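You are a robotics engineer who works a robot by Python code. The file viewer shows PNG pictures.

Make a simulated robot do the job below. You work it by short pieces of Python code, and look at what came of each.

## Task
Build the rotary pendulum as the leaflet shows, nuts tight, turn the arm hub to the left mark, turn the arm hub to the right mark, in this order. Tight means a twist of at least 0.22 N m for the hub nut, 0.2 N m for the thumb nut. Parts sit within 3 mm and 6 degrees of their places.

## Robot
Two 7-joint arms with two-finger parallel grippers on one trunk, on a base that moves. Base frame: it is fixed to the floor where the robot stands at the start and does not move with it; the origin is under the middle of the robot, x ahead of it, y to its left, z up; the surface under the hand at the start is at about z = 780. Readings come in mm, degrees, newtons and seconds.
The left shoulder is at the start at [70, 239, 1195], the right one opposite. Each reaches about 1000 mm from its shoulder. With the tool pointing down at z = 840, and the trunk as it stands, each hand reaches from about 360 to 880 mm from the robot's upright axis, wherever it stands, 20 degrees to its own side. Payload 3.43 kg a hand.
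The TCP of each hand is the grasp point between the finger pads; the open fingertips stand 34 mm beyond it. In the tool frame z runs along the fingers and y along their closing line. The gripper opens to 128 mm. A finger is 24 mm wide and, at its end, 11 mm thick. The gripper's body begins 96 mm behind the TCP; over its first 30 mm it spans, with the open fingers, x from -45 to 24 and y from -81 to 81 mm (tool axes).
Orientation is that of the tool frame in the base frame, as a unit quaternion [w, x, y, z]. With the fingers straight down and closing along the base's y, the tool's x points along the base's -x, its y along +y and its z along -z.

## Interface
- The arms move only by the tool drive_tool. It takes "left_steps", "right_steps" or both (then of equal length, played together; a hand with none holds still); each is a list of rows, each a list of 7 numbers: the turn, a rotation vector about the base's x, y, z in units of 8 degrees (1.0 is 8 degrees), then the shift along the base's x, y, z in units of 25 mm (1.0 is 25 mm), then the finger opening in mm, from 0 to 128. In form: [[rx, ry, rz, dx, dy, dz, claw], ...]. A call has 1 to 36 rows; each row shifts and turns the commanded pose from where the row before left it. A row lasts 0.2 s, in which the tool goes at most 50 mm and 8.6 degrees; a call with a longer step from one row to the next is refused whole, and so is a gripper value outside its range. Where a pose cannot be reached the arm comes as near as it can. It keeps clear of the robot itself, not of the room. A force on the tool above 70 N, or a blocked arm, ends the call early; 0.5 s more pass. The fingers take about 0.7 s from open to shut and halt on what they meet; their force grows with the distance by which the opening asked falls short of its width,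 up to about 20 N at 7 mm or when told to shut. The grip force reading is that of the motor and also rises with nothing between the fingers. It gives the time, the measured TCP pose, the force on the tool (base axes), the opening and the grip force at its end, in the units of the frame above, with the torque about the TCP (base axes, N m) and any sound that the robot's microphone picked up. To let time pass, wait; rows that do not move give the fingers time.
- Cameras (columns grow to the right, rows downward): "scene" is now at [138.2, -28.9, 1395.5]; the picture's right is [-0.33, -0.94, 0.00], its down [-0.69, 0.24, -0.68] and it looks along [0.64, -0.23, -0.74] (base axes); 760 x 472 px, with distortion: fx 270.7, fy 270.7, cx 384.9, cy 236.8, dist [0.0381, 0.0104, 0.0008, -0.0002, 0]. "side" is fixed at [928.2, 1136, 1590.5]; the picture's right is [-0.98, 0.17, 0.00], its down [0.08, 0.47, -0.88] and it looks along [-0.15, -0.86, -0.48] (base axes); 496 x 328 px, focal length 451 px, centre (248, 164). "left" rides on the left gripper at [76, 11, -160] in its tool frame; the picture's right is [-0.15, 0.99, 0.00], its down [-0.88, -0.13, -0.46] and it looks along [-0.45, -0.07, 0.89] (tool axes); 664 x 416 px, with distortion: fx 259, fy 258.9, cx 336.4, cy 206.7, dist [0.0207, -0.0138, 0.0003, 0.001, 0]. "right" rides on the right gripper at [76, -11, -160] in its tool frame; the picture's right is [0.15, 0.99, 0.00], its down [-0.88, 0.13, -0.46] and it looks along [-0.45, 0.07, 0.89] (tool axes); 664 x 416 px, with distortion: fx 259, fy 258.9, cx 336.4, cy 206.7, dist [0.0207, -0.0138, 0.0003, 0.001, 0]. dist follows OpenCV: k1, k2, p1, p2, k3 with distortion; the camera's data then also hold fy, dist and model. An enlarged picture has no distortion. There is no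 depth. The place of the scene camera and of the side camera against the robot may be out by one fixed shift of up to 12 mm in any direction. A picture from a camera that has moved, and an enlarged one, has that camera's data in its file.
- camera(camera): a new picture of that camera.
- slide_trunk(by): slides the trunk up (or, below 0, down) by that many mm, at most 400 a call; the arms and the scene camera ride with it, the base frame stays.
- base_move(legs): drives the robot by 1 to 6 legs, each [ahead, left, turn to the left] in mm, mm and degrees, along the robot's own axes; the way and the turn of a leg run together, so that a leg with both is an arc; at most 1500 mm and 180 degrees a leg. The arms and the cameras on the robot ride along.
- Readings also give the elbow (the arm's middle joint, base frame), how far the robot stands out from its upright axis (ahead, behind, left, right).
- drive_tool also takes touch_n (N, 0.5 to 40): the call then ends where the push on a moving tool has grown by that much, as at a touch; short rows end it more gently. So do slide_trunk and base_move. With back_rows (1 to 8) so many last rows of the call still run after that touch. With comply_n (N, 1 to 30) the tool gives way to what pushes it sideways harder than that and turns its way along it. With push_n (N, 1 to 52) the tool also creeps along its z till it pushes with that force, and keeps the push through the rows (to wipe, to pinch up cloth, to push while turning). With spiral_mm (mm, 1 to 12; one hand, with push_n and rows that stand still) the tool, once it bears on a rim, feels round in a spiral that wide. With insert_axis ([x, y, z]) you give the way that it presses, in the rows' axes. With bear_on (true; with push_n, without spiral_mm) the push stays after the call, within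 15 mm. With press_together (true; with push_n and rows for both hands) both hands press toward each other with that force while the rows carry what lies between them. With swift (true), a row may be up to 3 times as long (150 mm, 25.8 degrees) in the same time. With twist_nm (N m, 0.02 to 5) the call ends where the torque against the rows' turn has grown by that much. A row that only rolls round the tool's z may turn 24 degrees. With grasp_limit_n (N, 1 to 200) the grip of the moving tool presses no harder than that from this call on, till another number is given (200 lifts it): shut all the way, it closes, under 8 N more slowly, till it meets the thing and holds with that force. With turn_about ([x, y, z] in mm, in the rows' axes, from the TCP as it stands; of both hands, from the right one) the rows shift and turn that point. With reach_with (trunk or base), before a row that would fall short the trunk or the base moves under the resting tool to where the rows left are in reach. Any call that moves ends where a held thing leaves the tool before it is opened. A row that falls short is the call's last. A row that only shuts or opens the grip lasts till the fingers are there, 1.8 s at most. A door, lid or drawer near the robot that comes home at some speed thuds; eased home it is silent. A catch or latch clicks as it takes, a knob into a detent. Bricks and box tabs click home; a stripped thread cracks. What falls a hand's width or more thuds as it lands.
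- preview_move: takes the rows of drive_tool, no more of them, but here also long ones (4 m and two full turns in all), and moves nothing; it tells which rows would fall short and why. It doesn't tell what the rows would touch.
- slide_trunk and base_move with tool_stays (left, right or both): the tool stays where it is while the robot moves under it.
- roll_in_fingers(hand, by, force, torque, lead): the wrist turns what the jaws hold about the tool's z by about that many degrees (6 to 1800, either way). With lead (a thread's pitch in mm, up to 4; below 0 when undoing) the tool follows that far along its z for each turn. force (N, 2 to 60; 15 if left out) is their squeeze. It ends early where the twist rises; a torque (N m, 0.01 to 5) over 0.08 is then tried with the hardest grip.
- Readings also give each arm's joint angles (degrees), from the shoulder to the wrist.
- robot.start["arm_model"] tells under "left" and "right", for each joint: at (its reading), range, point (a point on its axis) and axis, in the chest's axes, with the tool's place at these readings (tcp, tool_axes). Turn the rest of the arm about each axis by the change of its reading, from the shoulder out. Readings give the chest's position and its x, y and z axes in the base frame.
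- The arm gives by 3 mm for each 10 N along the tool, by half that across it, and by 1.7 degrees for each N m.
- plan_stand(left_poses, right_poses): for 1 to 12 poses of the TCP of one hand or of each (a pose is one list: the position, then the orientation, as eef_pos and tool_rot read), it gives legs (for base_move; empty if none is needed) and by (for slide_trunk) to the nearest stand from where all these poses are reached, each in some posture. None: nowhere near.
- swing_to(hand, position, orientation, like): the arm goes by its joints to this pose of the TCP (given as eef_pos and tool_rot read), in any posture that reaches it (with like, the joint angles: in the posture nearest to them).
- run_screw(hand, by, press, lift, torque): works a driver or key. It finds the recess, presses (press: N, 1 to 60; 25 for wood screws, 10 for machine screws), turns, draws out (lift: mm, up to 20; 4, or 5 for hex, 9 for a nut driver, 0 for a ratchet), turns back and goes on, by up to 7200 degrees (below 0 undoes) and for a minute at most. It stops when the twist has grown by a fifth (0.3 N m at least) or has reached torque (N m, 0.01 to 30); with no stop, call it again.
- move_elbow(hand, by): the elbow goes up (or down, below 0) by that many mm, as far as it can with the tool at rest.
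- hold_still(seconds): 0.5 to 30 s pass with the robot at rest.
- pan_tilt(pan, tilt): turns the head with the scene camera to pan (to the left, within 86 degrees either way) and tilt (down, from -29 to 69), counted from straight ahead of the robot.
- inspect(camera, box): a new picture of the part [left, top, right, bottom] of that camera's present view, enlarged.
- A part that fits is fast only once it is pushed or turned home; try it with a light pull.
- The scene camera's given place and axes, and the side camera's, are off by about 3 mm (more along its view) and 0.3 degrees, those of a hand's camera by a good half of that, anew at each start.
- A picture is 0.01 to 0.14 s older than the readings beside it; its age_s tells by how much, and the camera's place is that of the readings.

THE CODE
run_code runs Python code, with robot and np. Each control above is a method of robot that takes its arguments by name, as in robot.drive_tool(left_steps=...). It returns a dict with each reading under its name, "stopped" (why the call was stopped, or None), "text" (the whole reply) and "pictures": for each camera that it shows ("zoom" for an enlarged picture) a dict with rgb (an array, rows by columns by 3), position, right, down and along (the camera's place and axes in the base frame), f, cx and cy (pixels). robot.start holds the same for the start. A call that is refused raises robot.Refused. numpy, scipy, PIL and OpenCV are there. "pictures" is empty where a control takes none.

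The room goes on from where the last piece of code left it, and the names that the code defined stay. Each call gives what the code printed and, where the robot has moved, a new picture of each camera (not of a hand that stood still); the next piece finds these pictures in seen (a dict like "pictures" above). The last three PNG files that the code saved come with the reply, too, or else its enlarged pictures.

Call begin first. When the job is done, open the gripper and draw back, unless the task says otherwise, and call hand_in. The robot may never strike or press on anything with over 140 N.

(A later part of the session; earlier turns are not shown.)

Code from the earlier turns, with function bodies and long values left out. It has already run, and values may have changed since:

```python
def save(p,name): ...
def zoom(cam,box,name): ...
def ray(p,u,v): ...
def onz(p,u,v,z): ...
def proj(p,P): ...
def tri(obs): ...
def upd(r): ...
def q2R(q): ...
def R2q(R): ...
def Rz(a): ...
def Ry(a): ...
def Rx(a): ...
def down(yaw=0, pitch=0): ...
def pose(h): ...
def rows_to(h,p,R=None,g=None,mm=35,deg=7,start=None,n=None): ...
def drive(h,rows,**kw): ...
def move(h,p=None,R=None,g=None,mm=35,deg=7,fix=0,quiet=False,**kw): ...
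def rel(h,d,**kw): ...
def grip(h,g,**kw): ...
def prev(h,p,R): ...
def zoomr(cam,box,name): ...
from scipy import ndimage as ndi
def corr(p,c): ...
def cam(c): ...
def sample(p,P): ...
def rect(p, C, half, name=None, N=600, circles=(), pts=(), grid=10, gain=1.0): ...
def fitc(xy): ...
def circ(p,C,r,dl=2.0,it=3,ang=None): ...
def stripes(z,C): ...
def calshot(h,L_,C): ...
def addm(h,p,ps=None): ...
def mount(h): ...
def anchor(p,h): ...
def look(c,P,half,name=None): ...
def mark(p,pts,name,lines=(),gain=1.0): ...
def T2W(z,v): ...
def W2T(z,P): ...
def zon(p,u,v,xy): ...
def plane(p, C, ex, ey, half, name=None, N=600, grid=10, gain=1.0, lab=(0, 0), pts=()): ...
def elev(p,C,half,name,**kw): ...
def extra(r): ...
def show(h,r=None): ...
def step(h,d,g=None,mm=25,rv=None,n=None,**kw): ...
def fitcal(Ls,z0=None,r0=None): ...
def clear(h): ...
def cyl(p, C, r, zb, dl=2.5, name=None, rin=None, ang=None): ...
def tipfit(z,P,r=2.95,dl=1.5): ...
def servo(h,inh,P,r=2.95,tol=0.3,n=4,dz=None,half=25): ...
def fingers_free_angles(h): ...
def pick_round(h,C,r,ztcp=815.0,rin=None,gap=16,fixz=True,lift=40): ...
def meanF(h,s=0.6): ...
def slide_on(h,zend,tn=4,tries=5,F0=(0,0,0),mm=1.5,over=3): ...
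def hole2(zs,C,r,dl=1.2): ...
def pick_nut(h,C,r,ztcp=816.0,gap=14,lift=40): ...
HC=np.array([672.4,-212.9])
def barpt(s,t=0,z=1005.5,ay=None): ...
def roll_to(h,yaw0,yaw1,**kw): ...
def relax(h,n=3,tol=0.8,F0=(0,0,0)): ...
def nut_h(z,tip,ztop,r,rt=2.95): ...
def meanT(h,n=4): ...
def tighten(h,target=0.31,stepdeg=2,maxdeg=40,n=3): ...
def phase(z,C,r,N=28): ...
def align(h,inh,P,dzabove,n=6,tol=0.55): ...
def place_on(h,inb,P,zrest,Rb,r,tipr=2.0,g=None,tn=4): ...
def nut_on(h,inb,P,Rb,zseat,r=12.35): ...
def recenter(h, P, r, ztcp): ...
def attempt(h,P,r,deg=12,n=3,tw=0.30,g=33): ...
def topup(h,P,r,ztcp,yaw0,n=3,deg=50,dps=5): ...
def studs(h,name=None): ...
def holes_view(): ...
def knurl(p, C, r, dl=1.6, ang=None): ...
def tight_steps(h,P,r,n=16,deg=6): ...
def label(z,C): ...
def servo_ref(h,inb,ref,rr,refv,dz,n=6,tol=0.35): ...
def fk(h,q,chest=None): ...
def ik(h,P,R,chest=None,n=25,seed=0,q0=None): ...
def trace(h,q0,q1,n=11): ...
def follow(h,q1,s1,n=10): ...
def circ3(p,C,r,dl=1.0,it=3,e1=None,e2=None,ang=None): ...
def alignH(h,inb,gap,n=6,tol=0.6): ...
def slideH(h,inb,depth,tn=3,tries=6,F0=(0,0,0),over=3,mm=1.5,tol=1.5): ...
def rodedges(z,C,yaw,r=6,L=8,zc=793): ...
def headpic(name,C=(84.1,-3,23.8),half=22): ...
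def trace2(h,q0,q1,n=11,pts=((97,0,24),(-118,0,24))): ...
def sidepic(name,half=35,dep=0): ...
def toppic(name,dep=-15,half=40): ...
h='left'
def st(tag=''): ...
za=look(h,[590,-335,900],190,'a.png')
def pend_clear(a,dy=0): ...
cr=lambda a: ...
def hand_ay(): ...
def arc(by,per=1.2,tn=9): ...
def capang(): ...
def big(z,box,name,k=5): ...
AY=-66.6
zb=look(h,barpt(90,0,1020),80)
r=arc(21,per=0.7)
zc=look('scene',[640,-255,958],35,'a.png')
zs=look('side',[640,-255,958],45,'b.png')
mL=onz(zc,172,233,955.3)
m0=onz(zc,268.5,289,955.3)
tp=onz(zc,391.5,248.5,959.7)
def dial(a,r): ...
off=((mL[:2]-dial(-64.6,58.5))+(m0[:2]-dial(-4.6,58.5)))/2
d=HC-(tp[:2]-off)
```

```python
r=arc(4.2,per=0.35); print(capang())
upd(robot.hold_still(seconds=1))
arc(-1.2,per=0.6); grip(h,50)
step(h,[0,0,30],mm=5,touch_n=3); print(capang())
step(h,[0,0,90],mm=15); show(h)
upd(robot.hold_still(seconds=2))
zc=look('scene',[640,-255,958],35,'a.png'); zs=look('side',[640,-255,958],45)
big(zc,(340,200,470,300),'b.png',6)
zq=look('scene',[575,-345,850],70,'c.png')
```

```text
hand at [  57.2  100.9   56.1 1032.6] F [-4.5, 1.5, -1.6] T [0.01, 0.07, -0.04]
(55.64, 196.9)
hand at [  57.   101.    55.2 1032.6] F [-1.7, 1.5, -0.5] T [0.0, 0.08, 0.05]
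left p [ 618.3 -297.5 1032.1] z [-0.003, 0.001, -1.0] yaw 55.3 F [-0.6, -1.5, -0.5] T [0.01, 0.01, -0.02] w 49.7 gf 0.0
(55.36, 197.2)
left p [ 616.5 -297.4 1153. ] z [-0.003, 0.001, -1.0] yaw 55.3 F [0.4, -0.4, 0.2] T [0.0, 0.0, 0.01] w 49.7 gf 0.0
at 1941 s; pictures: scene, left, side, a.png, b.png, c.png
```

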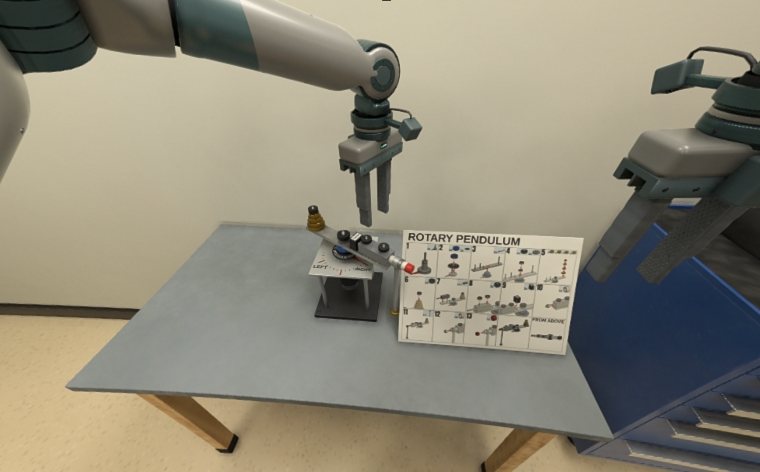

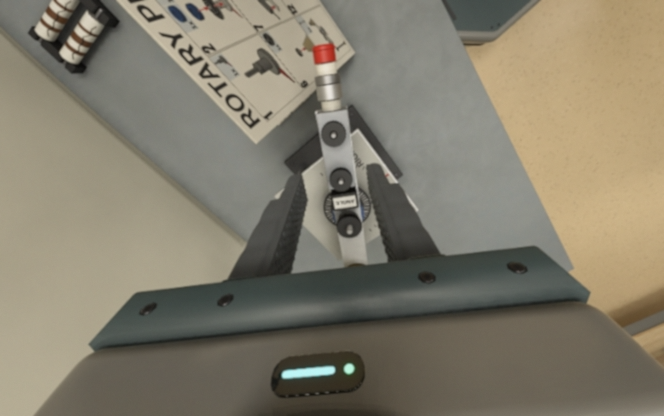

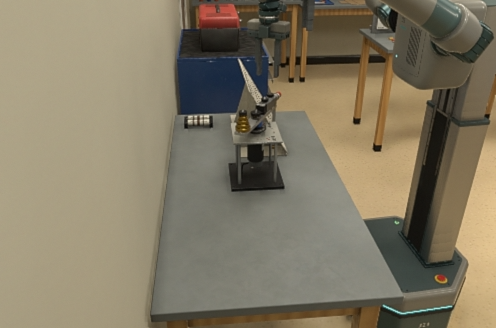

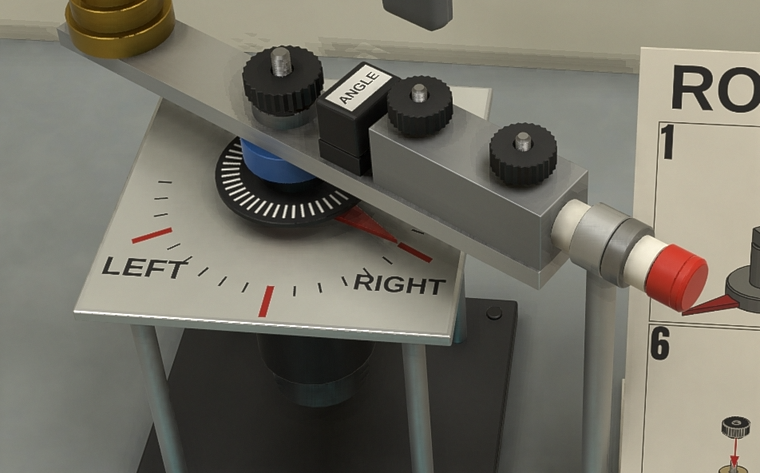

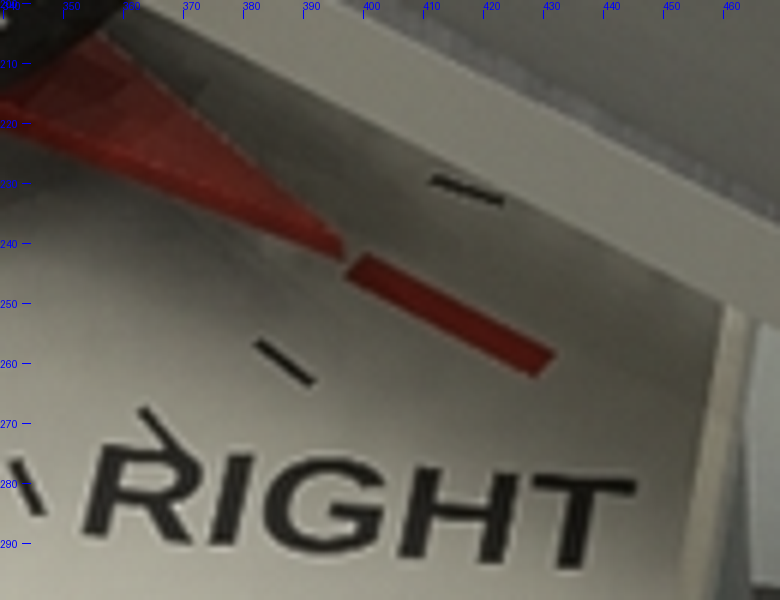

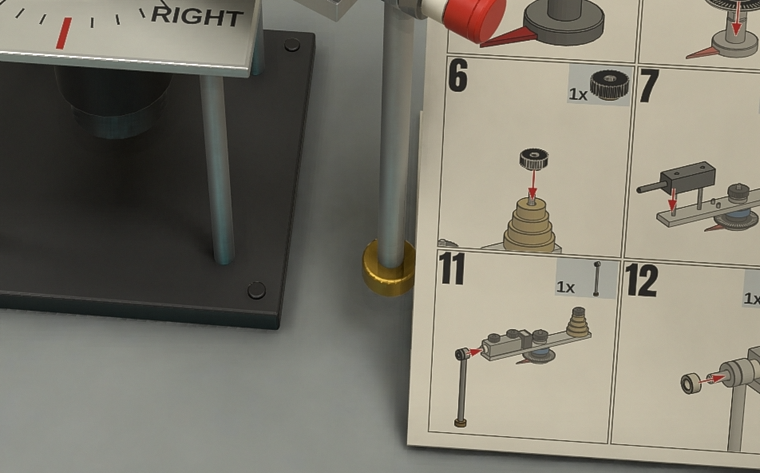

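```python
tp=onz(zc,396.5,241,959.7); mi_=onz(zc,398.7,243.7,955.3); mo_=onz(zc,430.3,260.2,955.3)
u=(mo_-mi_); u/=np.linalg.norm(u); t=np.array([-u[1],u[0],0]); d=tp-mi_; print('radial',d@u,'ccw',d@t,'deg',np.degrees(d@t/60),'dir',np.degrees(np.arctan2(-u[1],-u[0])))
move(h,[545,-345,1160],None,mm=20)
roll_to(h,415,360); show(h)
z=look(h,[580,-350,880],90,'a.png'); print(z['position'])
z2=look(h,[640,-262,958],35,'b.png')
```

```text
radial 1.031962926627837 ccw -2.4847172323919122 deg -2.3727301783247188 dir 55.171084429325354
left p [ 544.8 -345.6 1160.2] z [-0.002, 0.004, -1.0] yaw 55.3 F [-0.1, 0.1, -0.1] T [-0.03, 0.0, 0.01] w 49.7 gf 0.1
left p [ 545.2 -345.8 1160.2] z [-0.0, 0.002, -1.0] yaw 0.2 F [0.2, 0.9, 0.5] T [0.0, -0.01, 0.03] w 49.7 gf 0.1
[ 469.01 -334.13 1319.21]
at 1943 s; pictures: scene, left, side, a.png, b.png
```

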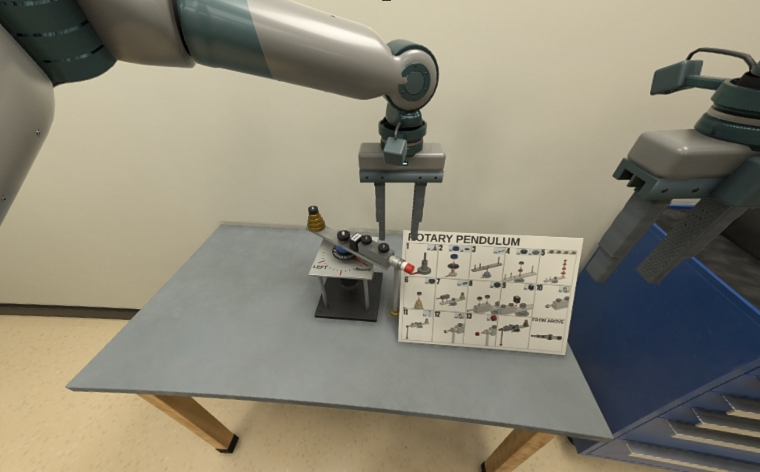

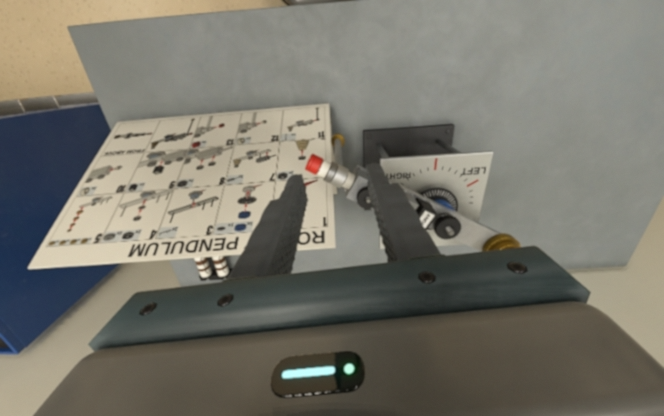

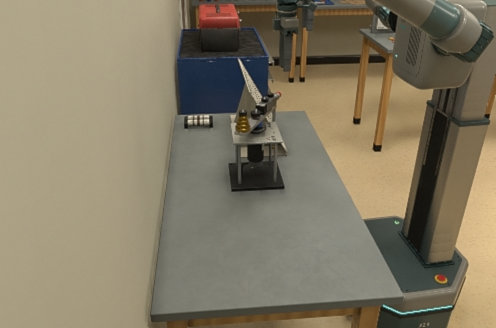

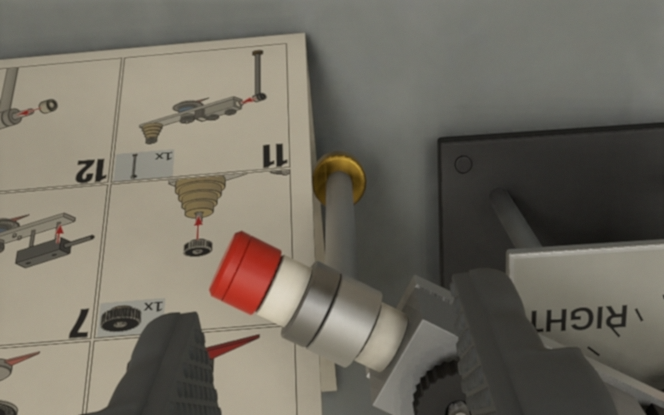

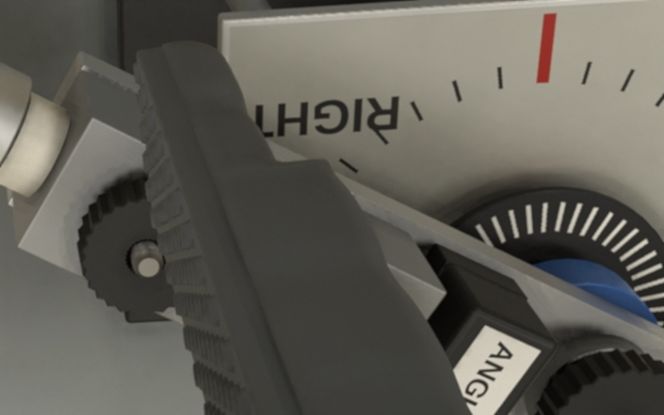

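```python
move(h,[600,-240,1160],None,mm=20)
roll_to(h,360,180)
move(h,[HC[0]-50,HC[1]+11,1135],down(180),mm=15)
zn=look(h,np.r_[HC,1020],45); rect(zn,np.r_[HC,1028],30,'a.png',grid=10,gain=1.8)
rect(za,np.r_[HC,1028],30,'b.png',grid=10,gain=1.8); print(za['position'],zn['position'])
```

```text
left p [ 601.2 -238.7 1157.9] z [-0.002, 0.002, -1.0] yaw 0.3 F [-0.2, 0.5, 0.7] T [0.04, 0.01, 0.01] w 49.7 gf 0.2
left p [ 621.8 -201.7 1136.4] z [0.0, -0.002, -1.0] yaw -179.9 F [-0.3, 0.4, 0.4] T [-0.03, 0.01, 0.01] w 49.7 gf 0.0
[ 677.86 -311.29 1307.28] [ 698.26 -212.5  1295.98]
at 1949 s; pictures: scene, left, side, a.png, b.png
```

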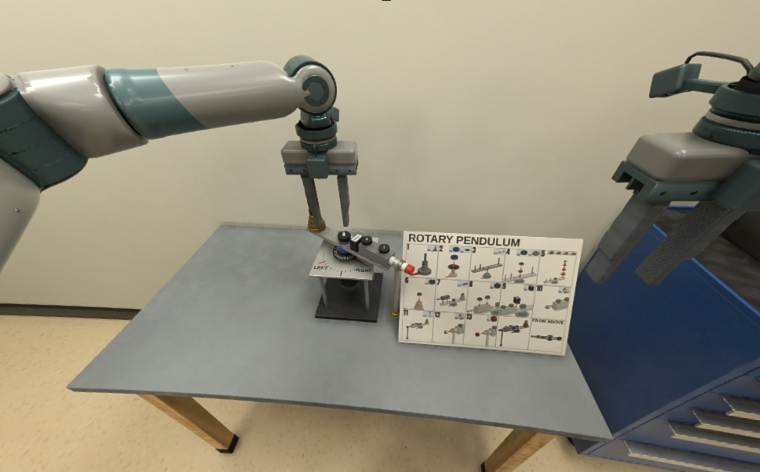

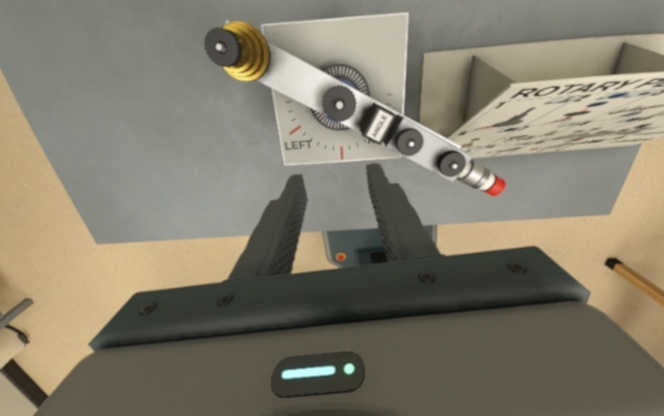

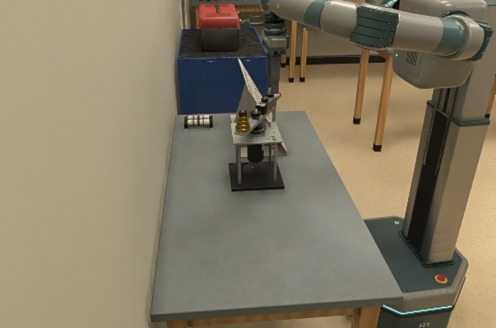

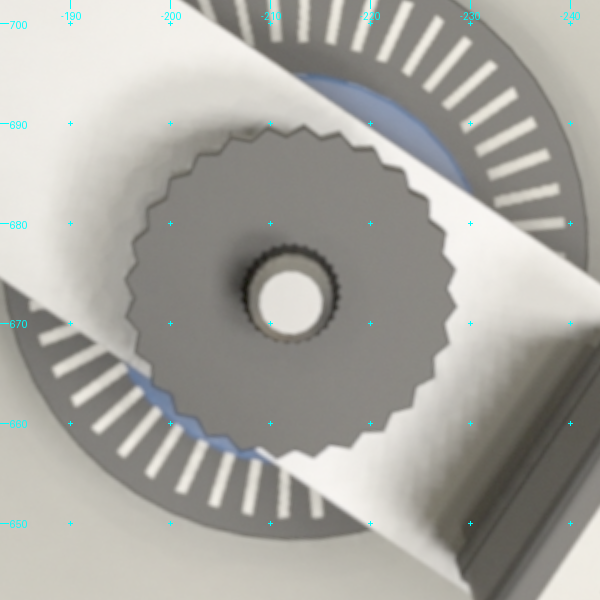

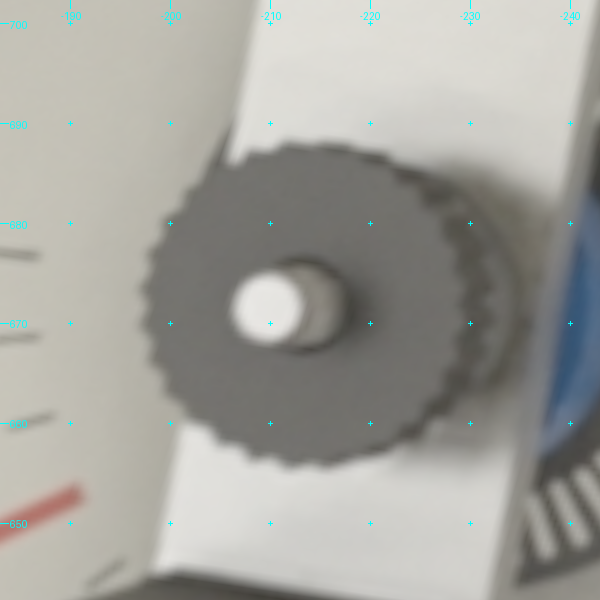

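```python
def kphase(p,C,r=16.1,ang=(0,360),N=None):
    C,_,_=knurl(p,C,r) if ang!=(0,360) else circ(p,C,r,1.5)
    a=np.arange(ang[0],ang[1],0.5); U=np.stack([np.cos(np.radians(a)),np.sin(np.radians(a)),0*a],1)
    v=np.log(sample(p,C+U[:,None,:]*np.linspace(r-0.4,r+0.5,7)[None,:,None]).mean((1,2))+8); v=v-ndi.gaussian_filter1d(v,14)
    out=[]
    for n in ([N] if N else range(24,33)):
        c=np.sum(-v*np.exp(1j*n*np.radians(a))); out.append((abs(c),n,np.degrees(np.angle(c))/n))
    return C,max(out)
def baryaw(p,a0,zt=1005.5,ss=(-30,-68)):
    P=[]
    for s in ss:
        C=barpt(s,0,zt,a0); Q,w=rodedges(p,C,a0,r=18,L=4); P.append(Q)
    d=P[1]-P[0]; return np.degrees(np.arctan2(d[1],d[0])),P
print('now',kphase(zn,[673,-212,1028]))
print('before',kphase(za,[672,-213,1028],ang=(15,165),N=28))
zw=look(h,barpt(-45,0,1005.5,56),50); print('bar now',baryaw(zw,56)); print('bar before',baryaw(za,-10.3))
```

```text
now (array([ 673.2 , -211.94, 1028.  ]), (np.float64(79.978188985524), 28, np.float64(-4.558807973680862)))
before (array([ 672.  , -213.56, 1028.  ]), (np.float64(21.40250399611603), 28, np.float64(-5.742198116776194)))
bar now (np.float64(56.00000000000004), [array([ 689.2 , -188.04, 1005.5 ]), array([ 710.45, -156.54, 1005.5 ])])
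bar before (np.float64(-10.224610859937233), [array([ 701.89, -218.39, 1005.5 ]), array([ 739.29, -225.13, 1005.5 ])])
at 1949 s; pictures: 2739_zoom.png
```

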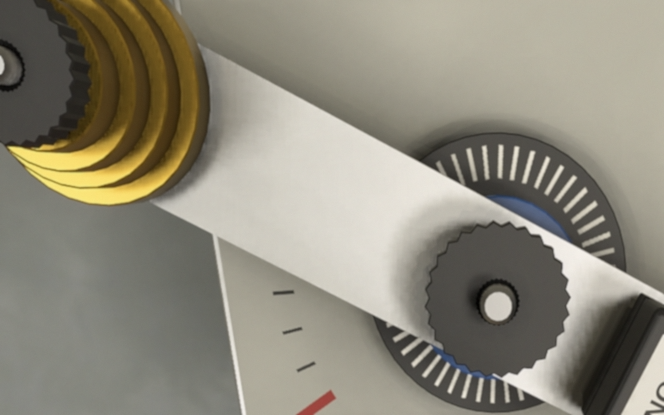

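```python
import os,glob
fs=sorted(glob.glob('*zoom*.png'),key=os.path.getmtime); print(len(fs),fs[-8:], os.getcwd())
print(zb['position'])
rect(zb,np.r_[HC,1028],30,'a.png',grid=10,gain=1.8)
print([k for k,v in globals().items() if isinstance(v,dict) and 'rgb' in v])
```

```text
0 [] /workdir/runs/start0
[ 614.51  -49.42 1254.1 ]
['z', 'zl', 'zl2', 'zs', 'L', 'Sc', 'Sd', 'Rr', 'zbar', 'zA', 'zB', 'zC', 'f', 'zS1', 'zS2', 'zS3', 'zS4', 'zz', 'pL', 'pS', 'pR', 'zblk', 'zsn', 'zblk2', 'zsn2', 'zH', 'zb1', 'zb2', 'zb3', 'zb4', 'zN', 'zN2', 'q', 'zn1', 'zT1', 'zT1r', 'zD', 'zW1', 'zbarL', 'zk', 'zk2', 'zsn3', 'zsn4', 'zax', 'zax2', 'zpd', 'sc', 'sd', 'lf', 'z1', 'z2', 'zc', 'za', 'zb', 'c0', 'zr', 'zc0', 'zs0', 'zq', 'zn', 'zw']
at 1949 s; pictures: a.png
```

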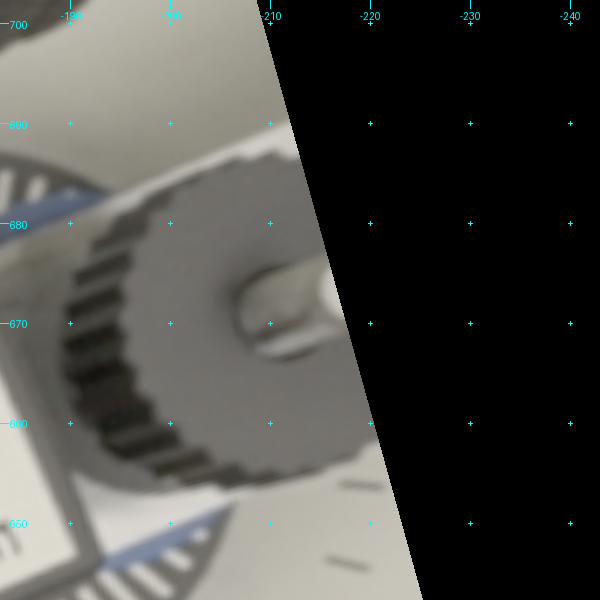

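```python
AY=56.0
roll_to(h,180,236)
move(h,barpt(105,0,1100),down(180+AY),mm=15)
move(h,barpt(105,0,1062),down(180+AY),mm=8,touch_n=3)
move(h,barpt(105,0,1033),down(180+AY),mm=4,touch_n=3)
grip(h,40); print(hand_ay(),meanF(h))
def state(name=None):
    z=look(h,np.r_[HC,1020],40)
    C,k=kphase(z,[672.8,-212.3,1028])
    z2=look(h,barpt(40,0,1005.5),70)
    # disc stripes
    a=np.arange(0,360,0.25); U=np.stack([np.cos(np.radians(a)),np.sin(np.radians(a)),0*a],1)
    if name: rect(z,np.r_[HC,1028],35,name,grid=10,gain=1.5)
    print('nut',C,k); return z
z=state('a.png')
zc=look('scene',[640,-255,958],35,'b.png')
```

```text
left p [ 612.3 -301.1 1099.2] z [0.008, 0.002, -1.0] yaw -123.8 F [0.1, 0.1, -0.3] T [0.01, 0.01, -0.01] w 49.7 gf 0.1
left p [ 614.4 -298.9 1062.1] z [-0.001, 0.002, -1.0] yaw -123.9 F [0.1, -0.1, 0.4] T [-0.01, -0.01, 0.01] w 49.7 gf 0.1
left p [ 612.7 -299.8 1033.9] z [-0.003, -0.004, -1.0] yaw -124.2 F [0.4, -0.2, 0.2] T [-0.02, 0.0, -0.01] w 49.7 gf 0.0
left p [ 612.8 -298.4 1033.8] z [-0.004, -0.002, -1.0] yaw -124.3 F [-0.3, -0.2, 0.9] T [0.01, 0.06, -0.01] w 39.6 gf 0.1
(np.float64(55.12057158292575), np.float64(104.22288616230121), np.float64(-124.30694503262822), np.float64(1033.8)) [ 0.46 -0.05 -0.09]
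nut [ 671.03 -214.19 1028.  ] (np.float64(47.706844897803464), 28, np.float64(-4.632430814012257))
at 1957 s; pictures: scene, left, side, a.png, b.png
```

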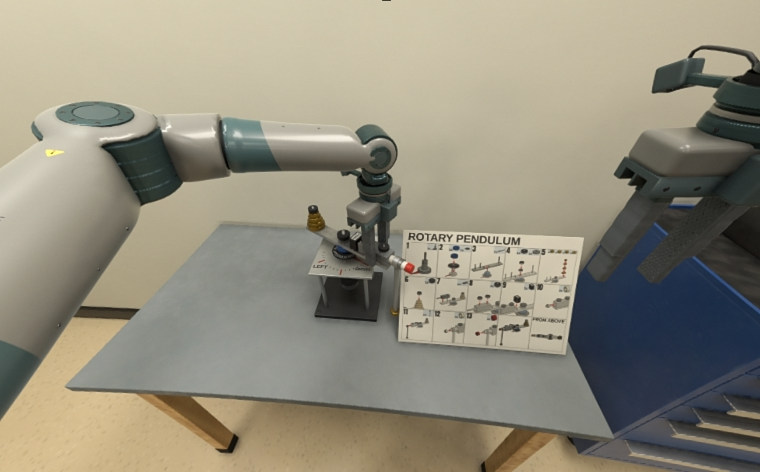

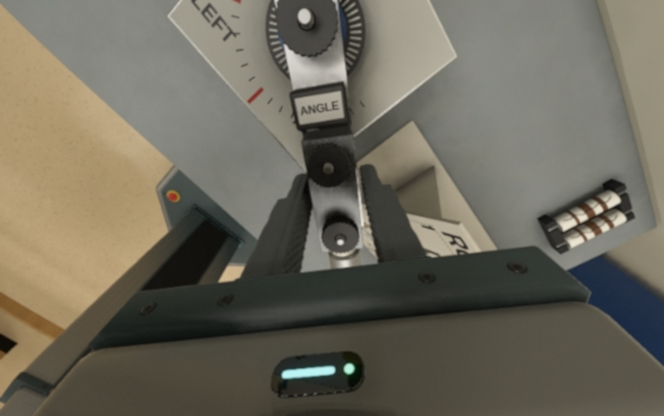

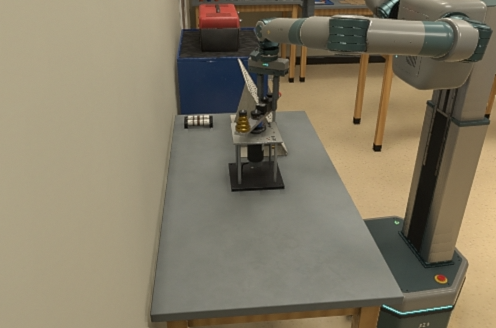

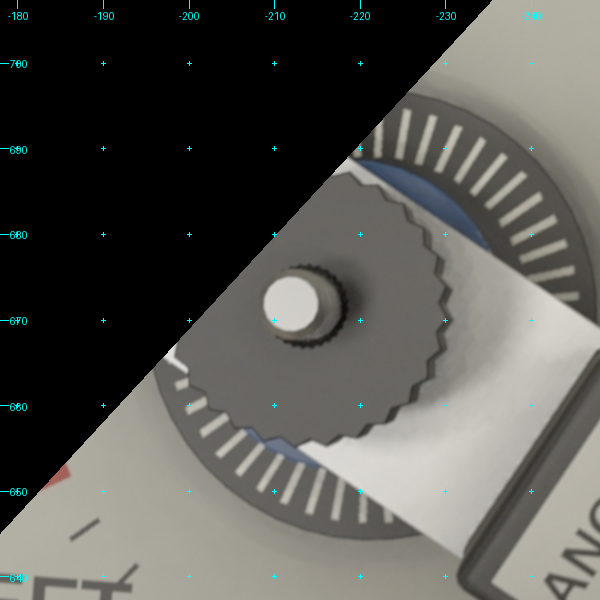

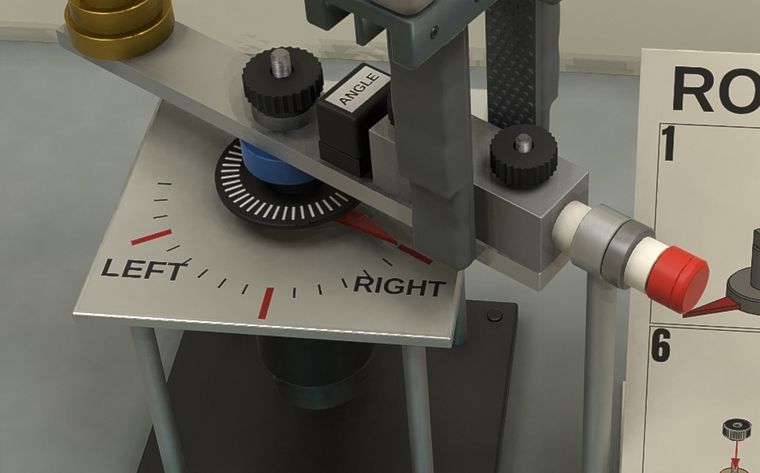

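```python
def capang2():
    C=np.r_[HC-196*np.array([np.cos(np.radians(56)),np.sin(np.radians(56))]),1019.8]
    z=look('scene',C,35); im,t=rect(z,C,30,N=240)
    m=(im[...,0]>1.8*im[...,1])&(im[...,0]>1.8*im[...,2])&(im[...,0]>50)
    lb,n=ndi.label(ndi.binary_opening(m,iterations=6)); m=lb==(np.argmax(np.bincount(lb[lb>0])))
    X,Y=np.meshgrid(t,t,indexing='ij'); c=C[:2]+[X[m].mean(),Y[m].mean()]; d=HC-c
    return round(float(np.degrees(np.arctan2(d[1],d[0]))),2),round(float(np.linalg.norm(d)),1)
print('cap',capang2())
arc(4.1,per=0.35); upd(robot.hold_still(seconds=1))
print('cap',capang2()); z=state('a.png')
zc=look('scene',[640,-255,958],35); big(zc,(340,200,470,300),'b.png',6)
zq=look('scene',[575,-345,850],70,'c.png')
```

```text
cap (55.04, 201.4)
hand at [  59.4  104.8 -120.4 1033.7] F [-3.7, 2.2, -0.3] T [0.13, 0.07, -0.05]
cap (57.57, 201.6)
nut [ 671.07 -214.07 1028.  ] (np.float64(32.323908607456566), 27, np.float64(0.16040483146021028))
at 1961 s; pictures: scene, left, side, a.png, b.png, c.png
```

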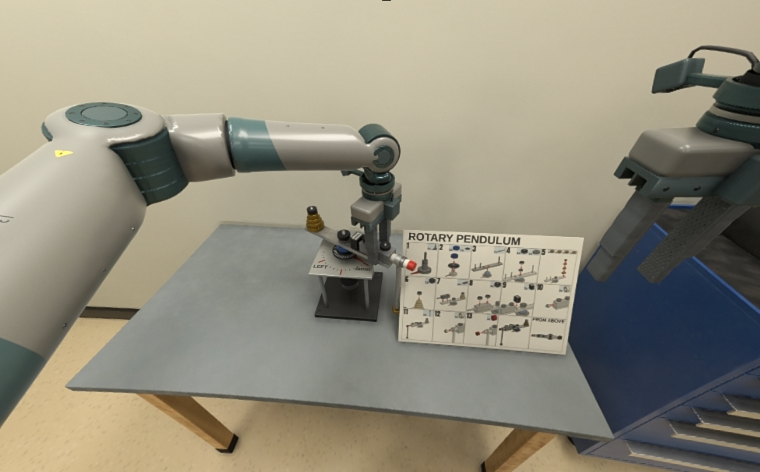

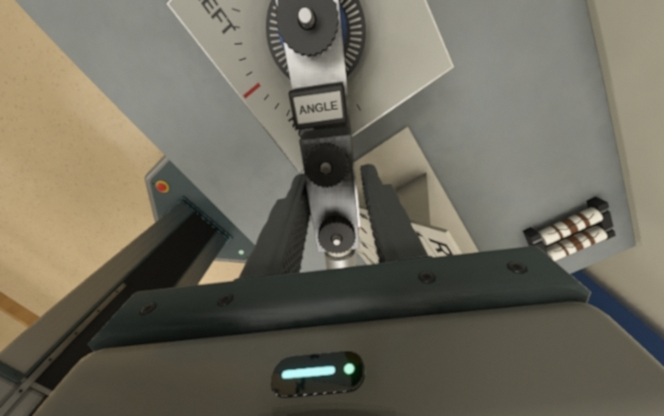

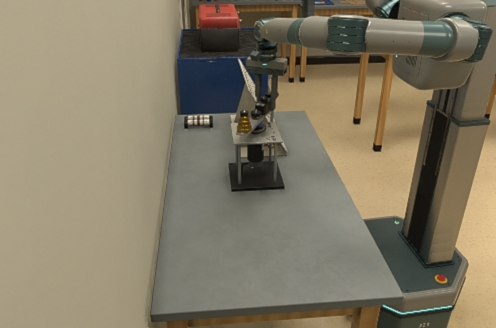

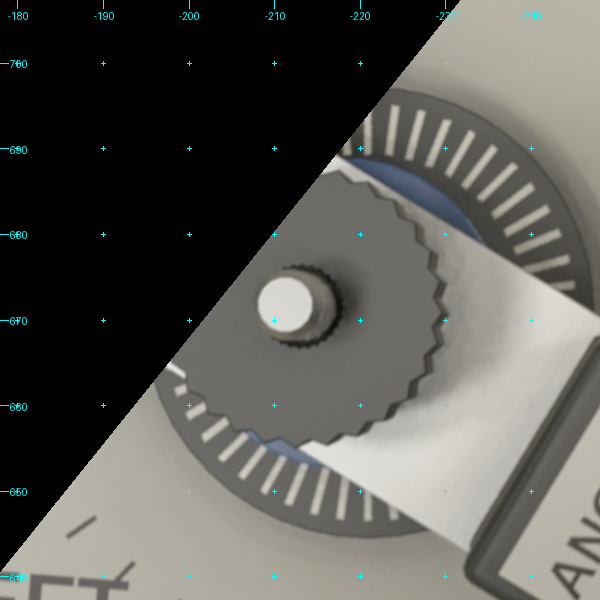

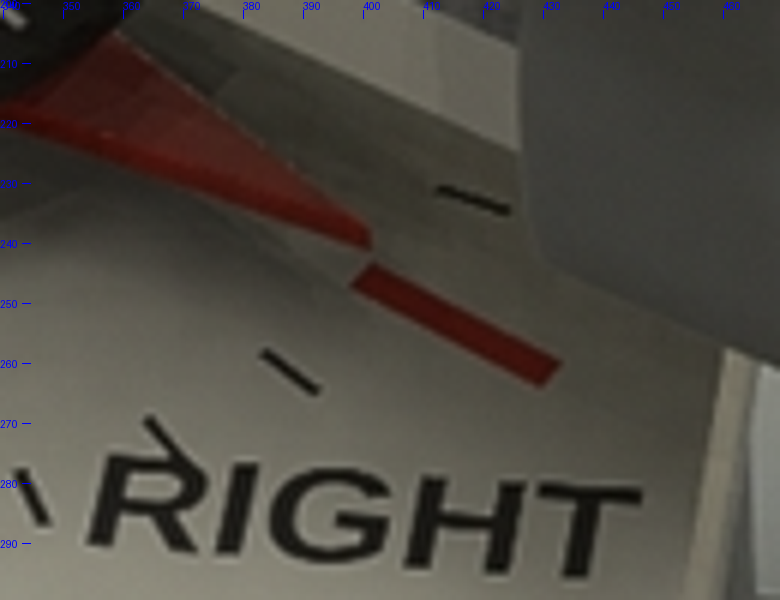

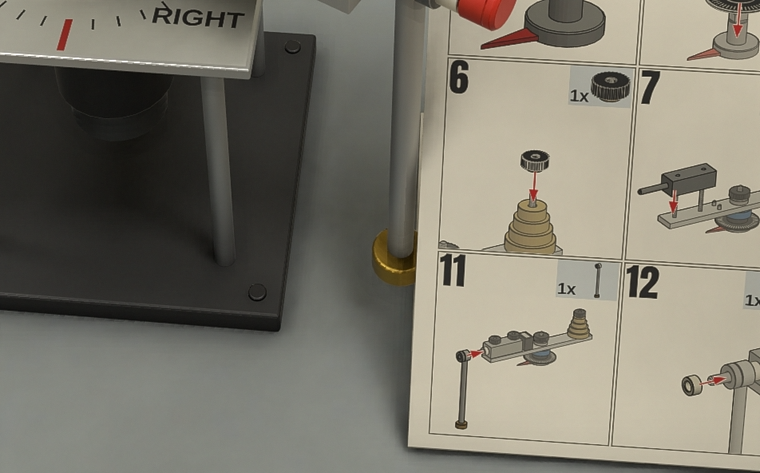

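```python
def poff(zc,tip,mi,mo):
    tp=onz(zc,*tip,959.7); a=onz(zc,*mi,955.3); b=onz(zc,*mo,955.3); u=(b-a)/np.linalg.norm(b-a); t=np.array([-u[1],u[0],0]); d=tp-a
    return round(float(d@u),2),round(float(np.degrees(d@t/60)),2)
print('pointer',poff(zc,(401,239.5),(399.7,245.3),(431.3,261.8)))
def nutph(z):
    C,r,e=circ(z,[671.5,-213.8,1028],4.9,1.2)
    C,r2,e=circ(z,C,16.0,1.0,ang=np.arange(150,345,2))
    a=np.arange(160,340,0.25); U=np.stack([np.cos(np.radians(a)),np.sin(np.radians(a)),0*a],1)
    im=sample(z,C+U[:,None,:]*np.linspace(15.0,16.6,17)[None,:,None]).mean(2); ref=np.median(im[:,0])
    v=(abs(im-ref)<12).mean(1); v=v-ndi.gaussian_filter1d(v,30)
    c=np.sum(v*np.exp(28j*np.radians(a))); return np.round(C[:2],2),round(float(abs(c)),1),round(float(np.degrees(np.angle(c))/28),2)
Z=[z]; print(nutph(z), 'earlier',nutph(zn))
for k in range(3):
    arc(-1.6 if k else -2.4,per=0.4); F=meanF(h); 
    z=look(h,np.r_[HC,1020],40); Z.append(z); zc=look('scene',[640,-255,958],35); c2=capang2(); print(k,'cap',c2,'nut',nutph(z),'F',F)
    big(zc,(340,200,470,300),'p%d.png'%k,4)
    if c2[0]<55.6: break
rect(z,np.r_[HC,1028],35,'a.png',grid=10,gain=1.5); big(zc,(340,200,470,300),'b.png',6)
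```

```text
pointer (1.12, -0.11)
(array([ 671.59, -213.61]), 47.7, -2.93) earlier (array([ 673.25, -211.76]), 72.3, -4.99)
hand at [  58.4  104.7 -122.3 1033.5] F [-0.1, 0.0, -0.2] T [-0.01, 0.01, -0.02]
0 cap (57.37, 201.4) nut (array([ 670.99, -214.07]), 64.9, -2.71) F [ 0.16 -0.33  0.3 ]
hand at [  56.5  105.6 -124.1 1033.1] F [1.7, -1.1, -0.4] T [-0.02, -0.04, 0.01]
1 cap (56.61, 201.4) nut (array([ 670.95, -214.39]), 67.6, -2.8) F [ 0.52 -1.79 -0.4 ]
hand at [  55.5  104.8 -125.5 1032.6] F [1.6, -1.9, 0.4] T [-0.06, -0.1, 0.01]
2 cap (54.99, 203.8) nut (array([ 672.2 , -213.47]), 72.5, -3.3) F [ 1.68 -1.29  0.25]
at 1967 s; pictures: scene, left, side, p2.png, a.png, b.png
```

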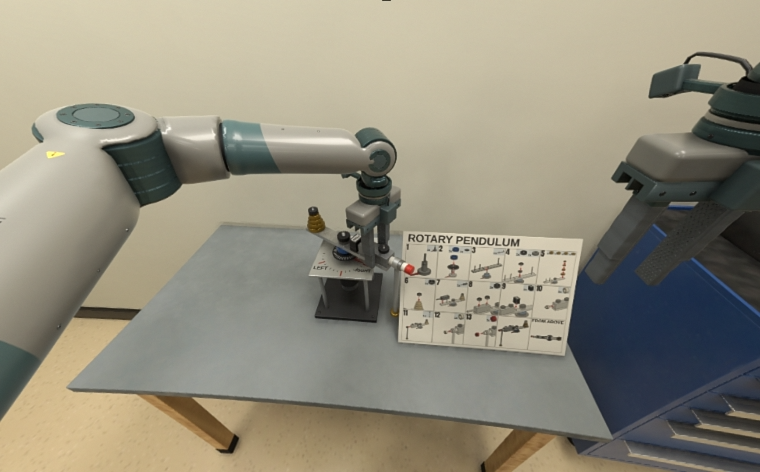

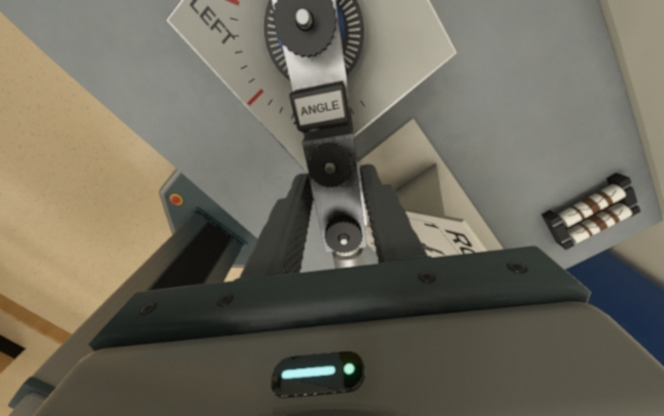

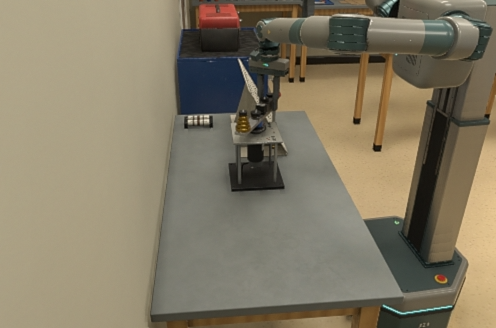

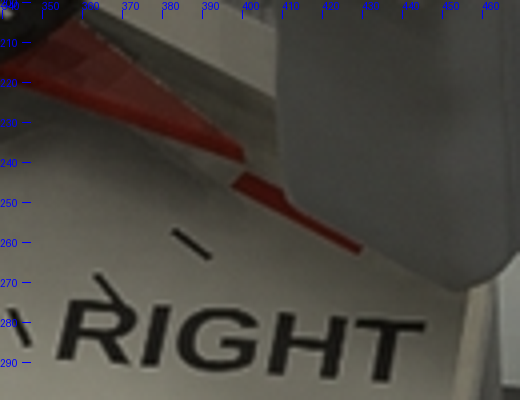

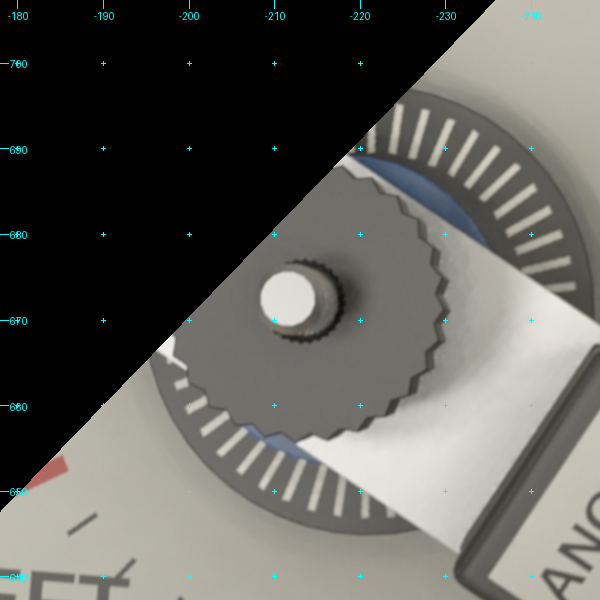

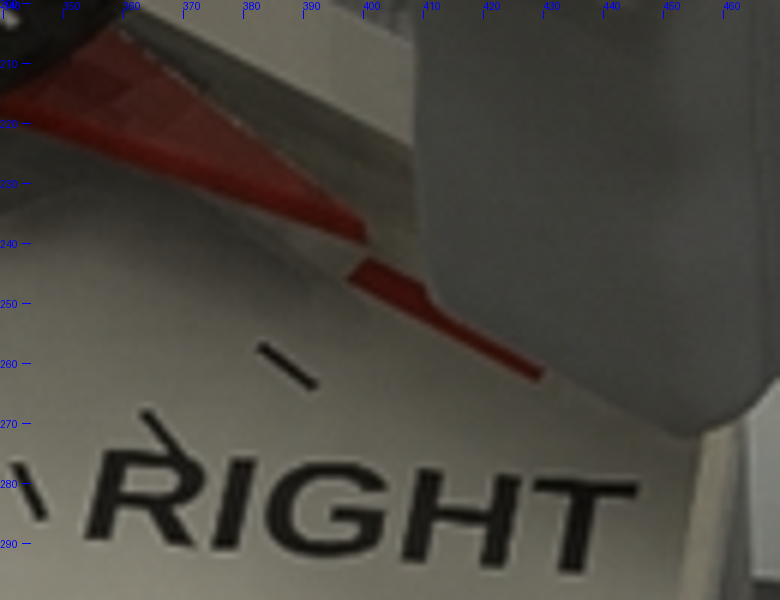

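```python
arc(1.0,per=0.5); grip(h,50)
step(h,[0,0,30],mm=5,touch_n=3); step(h,[0,0,45],mm=12)
move(h,np.r_[HC,1108],down(236),g=52,mm=15)
z=look(h,np.r_[HC,1028],40); C,r_,e=knurl(z,np.r_[HC,1028],16.2); print(C,r_,e,z['tcp'])
step(h,[C[0]-z['tcp'][0],C[1]-z['tcp'][1],1072-z['tcp'][2]],g=46,mm=8,touch_n=3)
z=look(h,np.r_[HC,1028],40); C,r_,e=knurl(z,C,16.2); print(C,r_,e,z['tcp'])
step(h,[C[0]-z['tcp'][0],C[1]-z['tcp'][1],1051.5-z['tcp'][2]],mm=3,touch_n=3); show(h)
z=look(h,np.r_[HC,1028],40,'a.png'); C,r_,e=knurl(z,C,16.2); print(C,r_,e,z['tcp'],W2T(z,C))
zc=look('scene',[655,-235,985],50,'b.png'); print(meanT(h,4))
```

```text
hand at [  55.4  106.  -124.7 1031.9] F [0.0, 0.5, -0.3] T [-0.01, -0.02, 0.0]
left p [ 612.  -298.  1033.8] z [0.004, -0.007, -1.0] yaw -124.6 F [0.3, -0.5, 0.1] T [-0.03, 0.0, 0.03] w 49.8 gf 0.0
left p [ 673.7 -212.7 1107.1] z [-0.004, 0.003, -1.0] yaw -124.3 F [-0.1, 1.0, 0.0] T [-0.01, -0.02, 0.02] w 51.6 gf 0.1
[ 672.44 -212.31 1028.  ] 16.21 0.25 [ 673.66 -212.28 1107.06]
[ 672.91 -213.01 1028.  ] 16.21 0.25 [ 672.83 -212.67 1072.44]
left p [ 672.4 -211.7 1051.2] z [-0.006, 0.003, -1.0] yaw -124.3 F [0.7, -0.7, 0.0] T [-0.02, 0.0, -0.02] w 45.8 gf 0.0
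[ 673.37 -212.07 1028.  ] 16.15 0.25 [ 672.03 -211.44 1050.94] [ 0.21  1.57 22.93]
(array([-0.01,  0.  ,  0.  ]), array([-0.12,  0.02, -0.14]), array([-0.07,  0.07, -0.21]))
at 1979 s; pictures: scene, left, side, a.png, b.png
```

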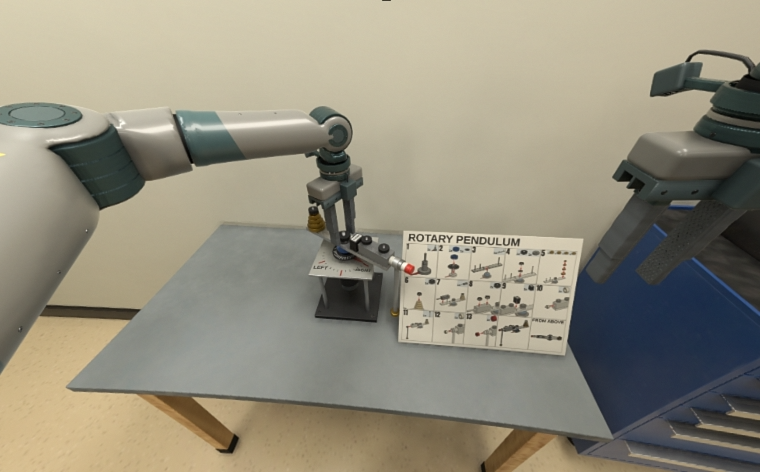

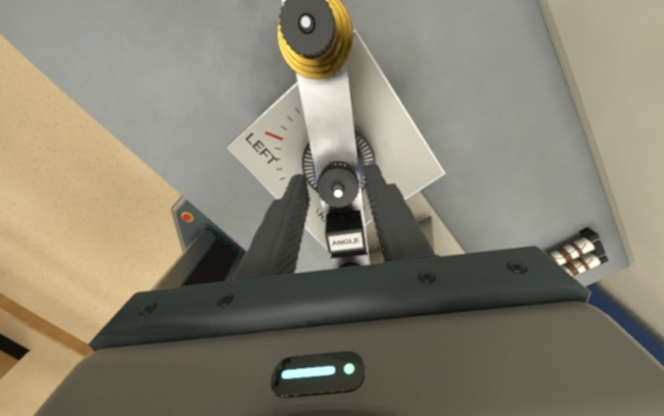

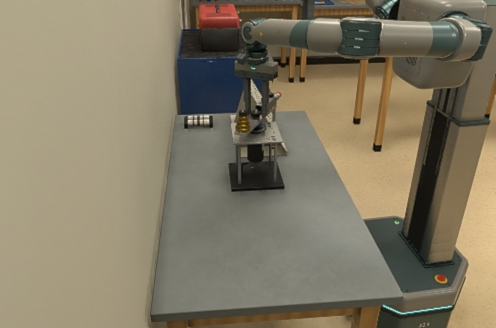

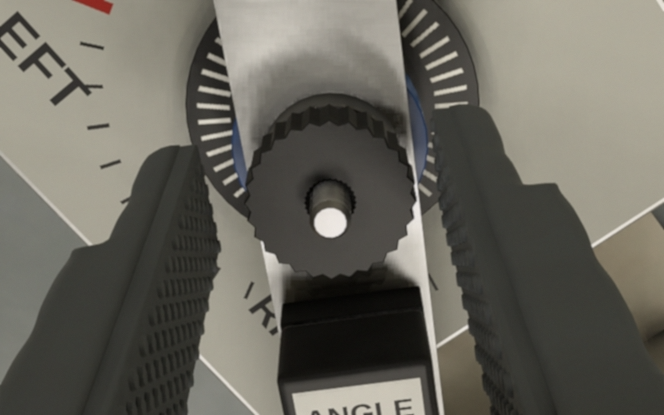

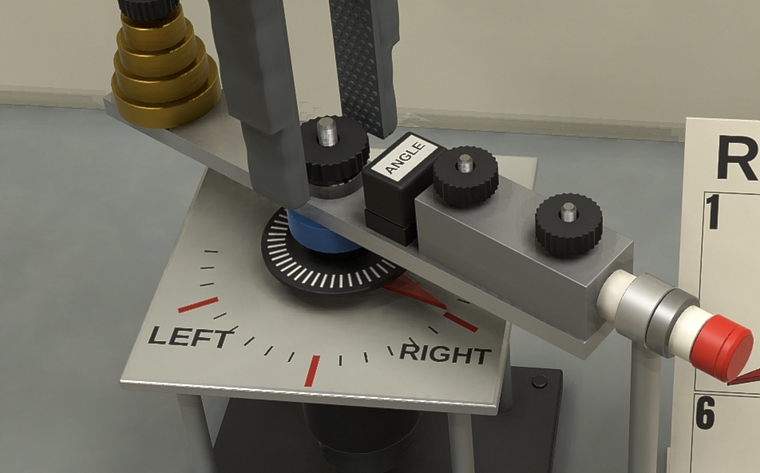

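```python
step(h,np.r_[(C-z['tcp'])[:2]*0.7,0])
def nph():
    z=look(h,np.r_[HC,1028],30); C,r_,e=knurl(z,np.r_[HC,1028],16.2)
    a=np.r_[np.arange(0,110,0.25),np.arange(185,285,0.25)]; U=np.stack([np.cos(np.radians(a)),np.sin(np.radians(a)),0*a],1)
    im=sample(z,C+U[:,None,:]*np.linspace(14.8,16.6,19)[None,:,None]).mean(2)
    v=(abs(im-im[:,:1])<6).mean(1); v=v-ndi.gaussian_filter1d(v,30); c=np.sum(v*np.exp(28j*np.radians(a)))
    return round(float(abs(c)),1),round(float(np.degrees(np.angle(c))/28),2)
print('phase',nph())
grip(h,36); grip(h,0); relax(h); T,F,_=meanT(h,4); print(T,F,hand_ay()[2],nph())
for k in range(12):
    step(h,[0,0,0],rv=[0,0,-0.4]); T,F,_=meanT(h,4); print(k,'Tz %.3f'%T[2],'F',np.round(F,1),'yaw %.1f'%hand_ay()[2],nph())
    if T[2]>0.245: break
zc=look('scene',[640,-255,958],35); big(zc,(340,200,470,300),'b.png',6)
```

```text
phase (77.9, -2.98)
left p [ 673.  -211.8 1050.9] z [0.003, 0.004, -1.0] yaw -124.2 F [-0.4, -0.9, 1.2] T [-0.01, -0.01, 0.0] w 35.5 gf 0.0
left p [ 673.4 -211.8 1050.7] z [0.004, 0.005, -1.0] yaw -124.1 F [2.2, -0.3, 0.1] T [0.0, -0.04, 0.03] w 32.6 gf 19.9
  F [ 2.82 -0.28 -0.16]
  F [-0.16  0.03 -0.52]
[-0.02 -0.03  0.  ] [-0.95  0.16  0.21] -124.05028342102386 (77.6, -2.98)
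0 Tz 0.022 F [-1.1  0.2  0.1] yaw -124.1 (77.3, -2.99)
1 Tz 0.122 F [-1.2  0.2  2.4] yaw -124.5 (78.6, -3.41)
2 Tz 0.107 F [-0.9  0.3  2.5] yaw -124.8 (78.6, -3.81)
3 Tz 0.128 F [-1.2 -0.   0.2] yaw -125.3 (78.3, -4.35)
4 Tz 0.112 F [-1.2  0.3  2.4] yaw -125.7 (79.1, -4.57)
5 Tz 0.100 F [-1.   0.2  2.6] yaw -126.3 (80.6, -4.9)
6 Tz 0.130 F [-0.7  0.2  2.7] yaw -126.6 (78.4, -5.53)
7 Tz 0.093 F [-0.6  0.2  2.4] yaw -127.0 (81.2, -5.87)
8 Tz 0.102 F [-1.2  0.   0.2] yaw -127.3 (79.9, -6.13)
9 Tz 0.123 F [-1.5  0.1  0.2] yaw -127.9 (77.9, 6.21)
10 Tz 0.110 F [-1.3 -0.1 -0.2] yaw -128.3 (78.6, 5.81)
11 Tz 0.095 F [-1.4 -0.1  0.1] yaw -128.6 (78.5, 5.62)
at 2013 s; pictures: scene, left, side, b.png
```

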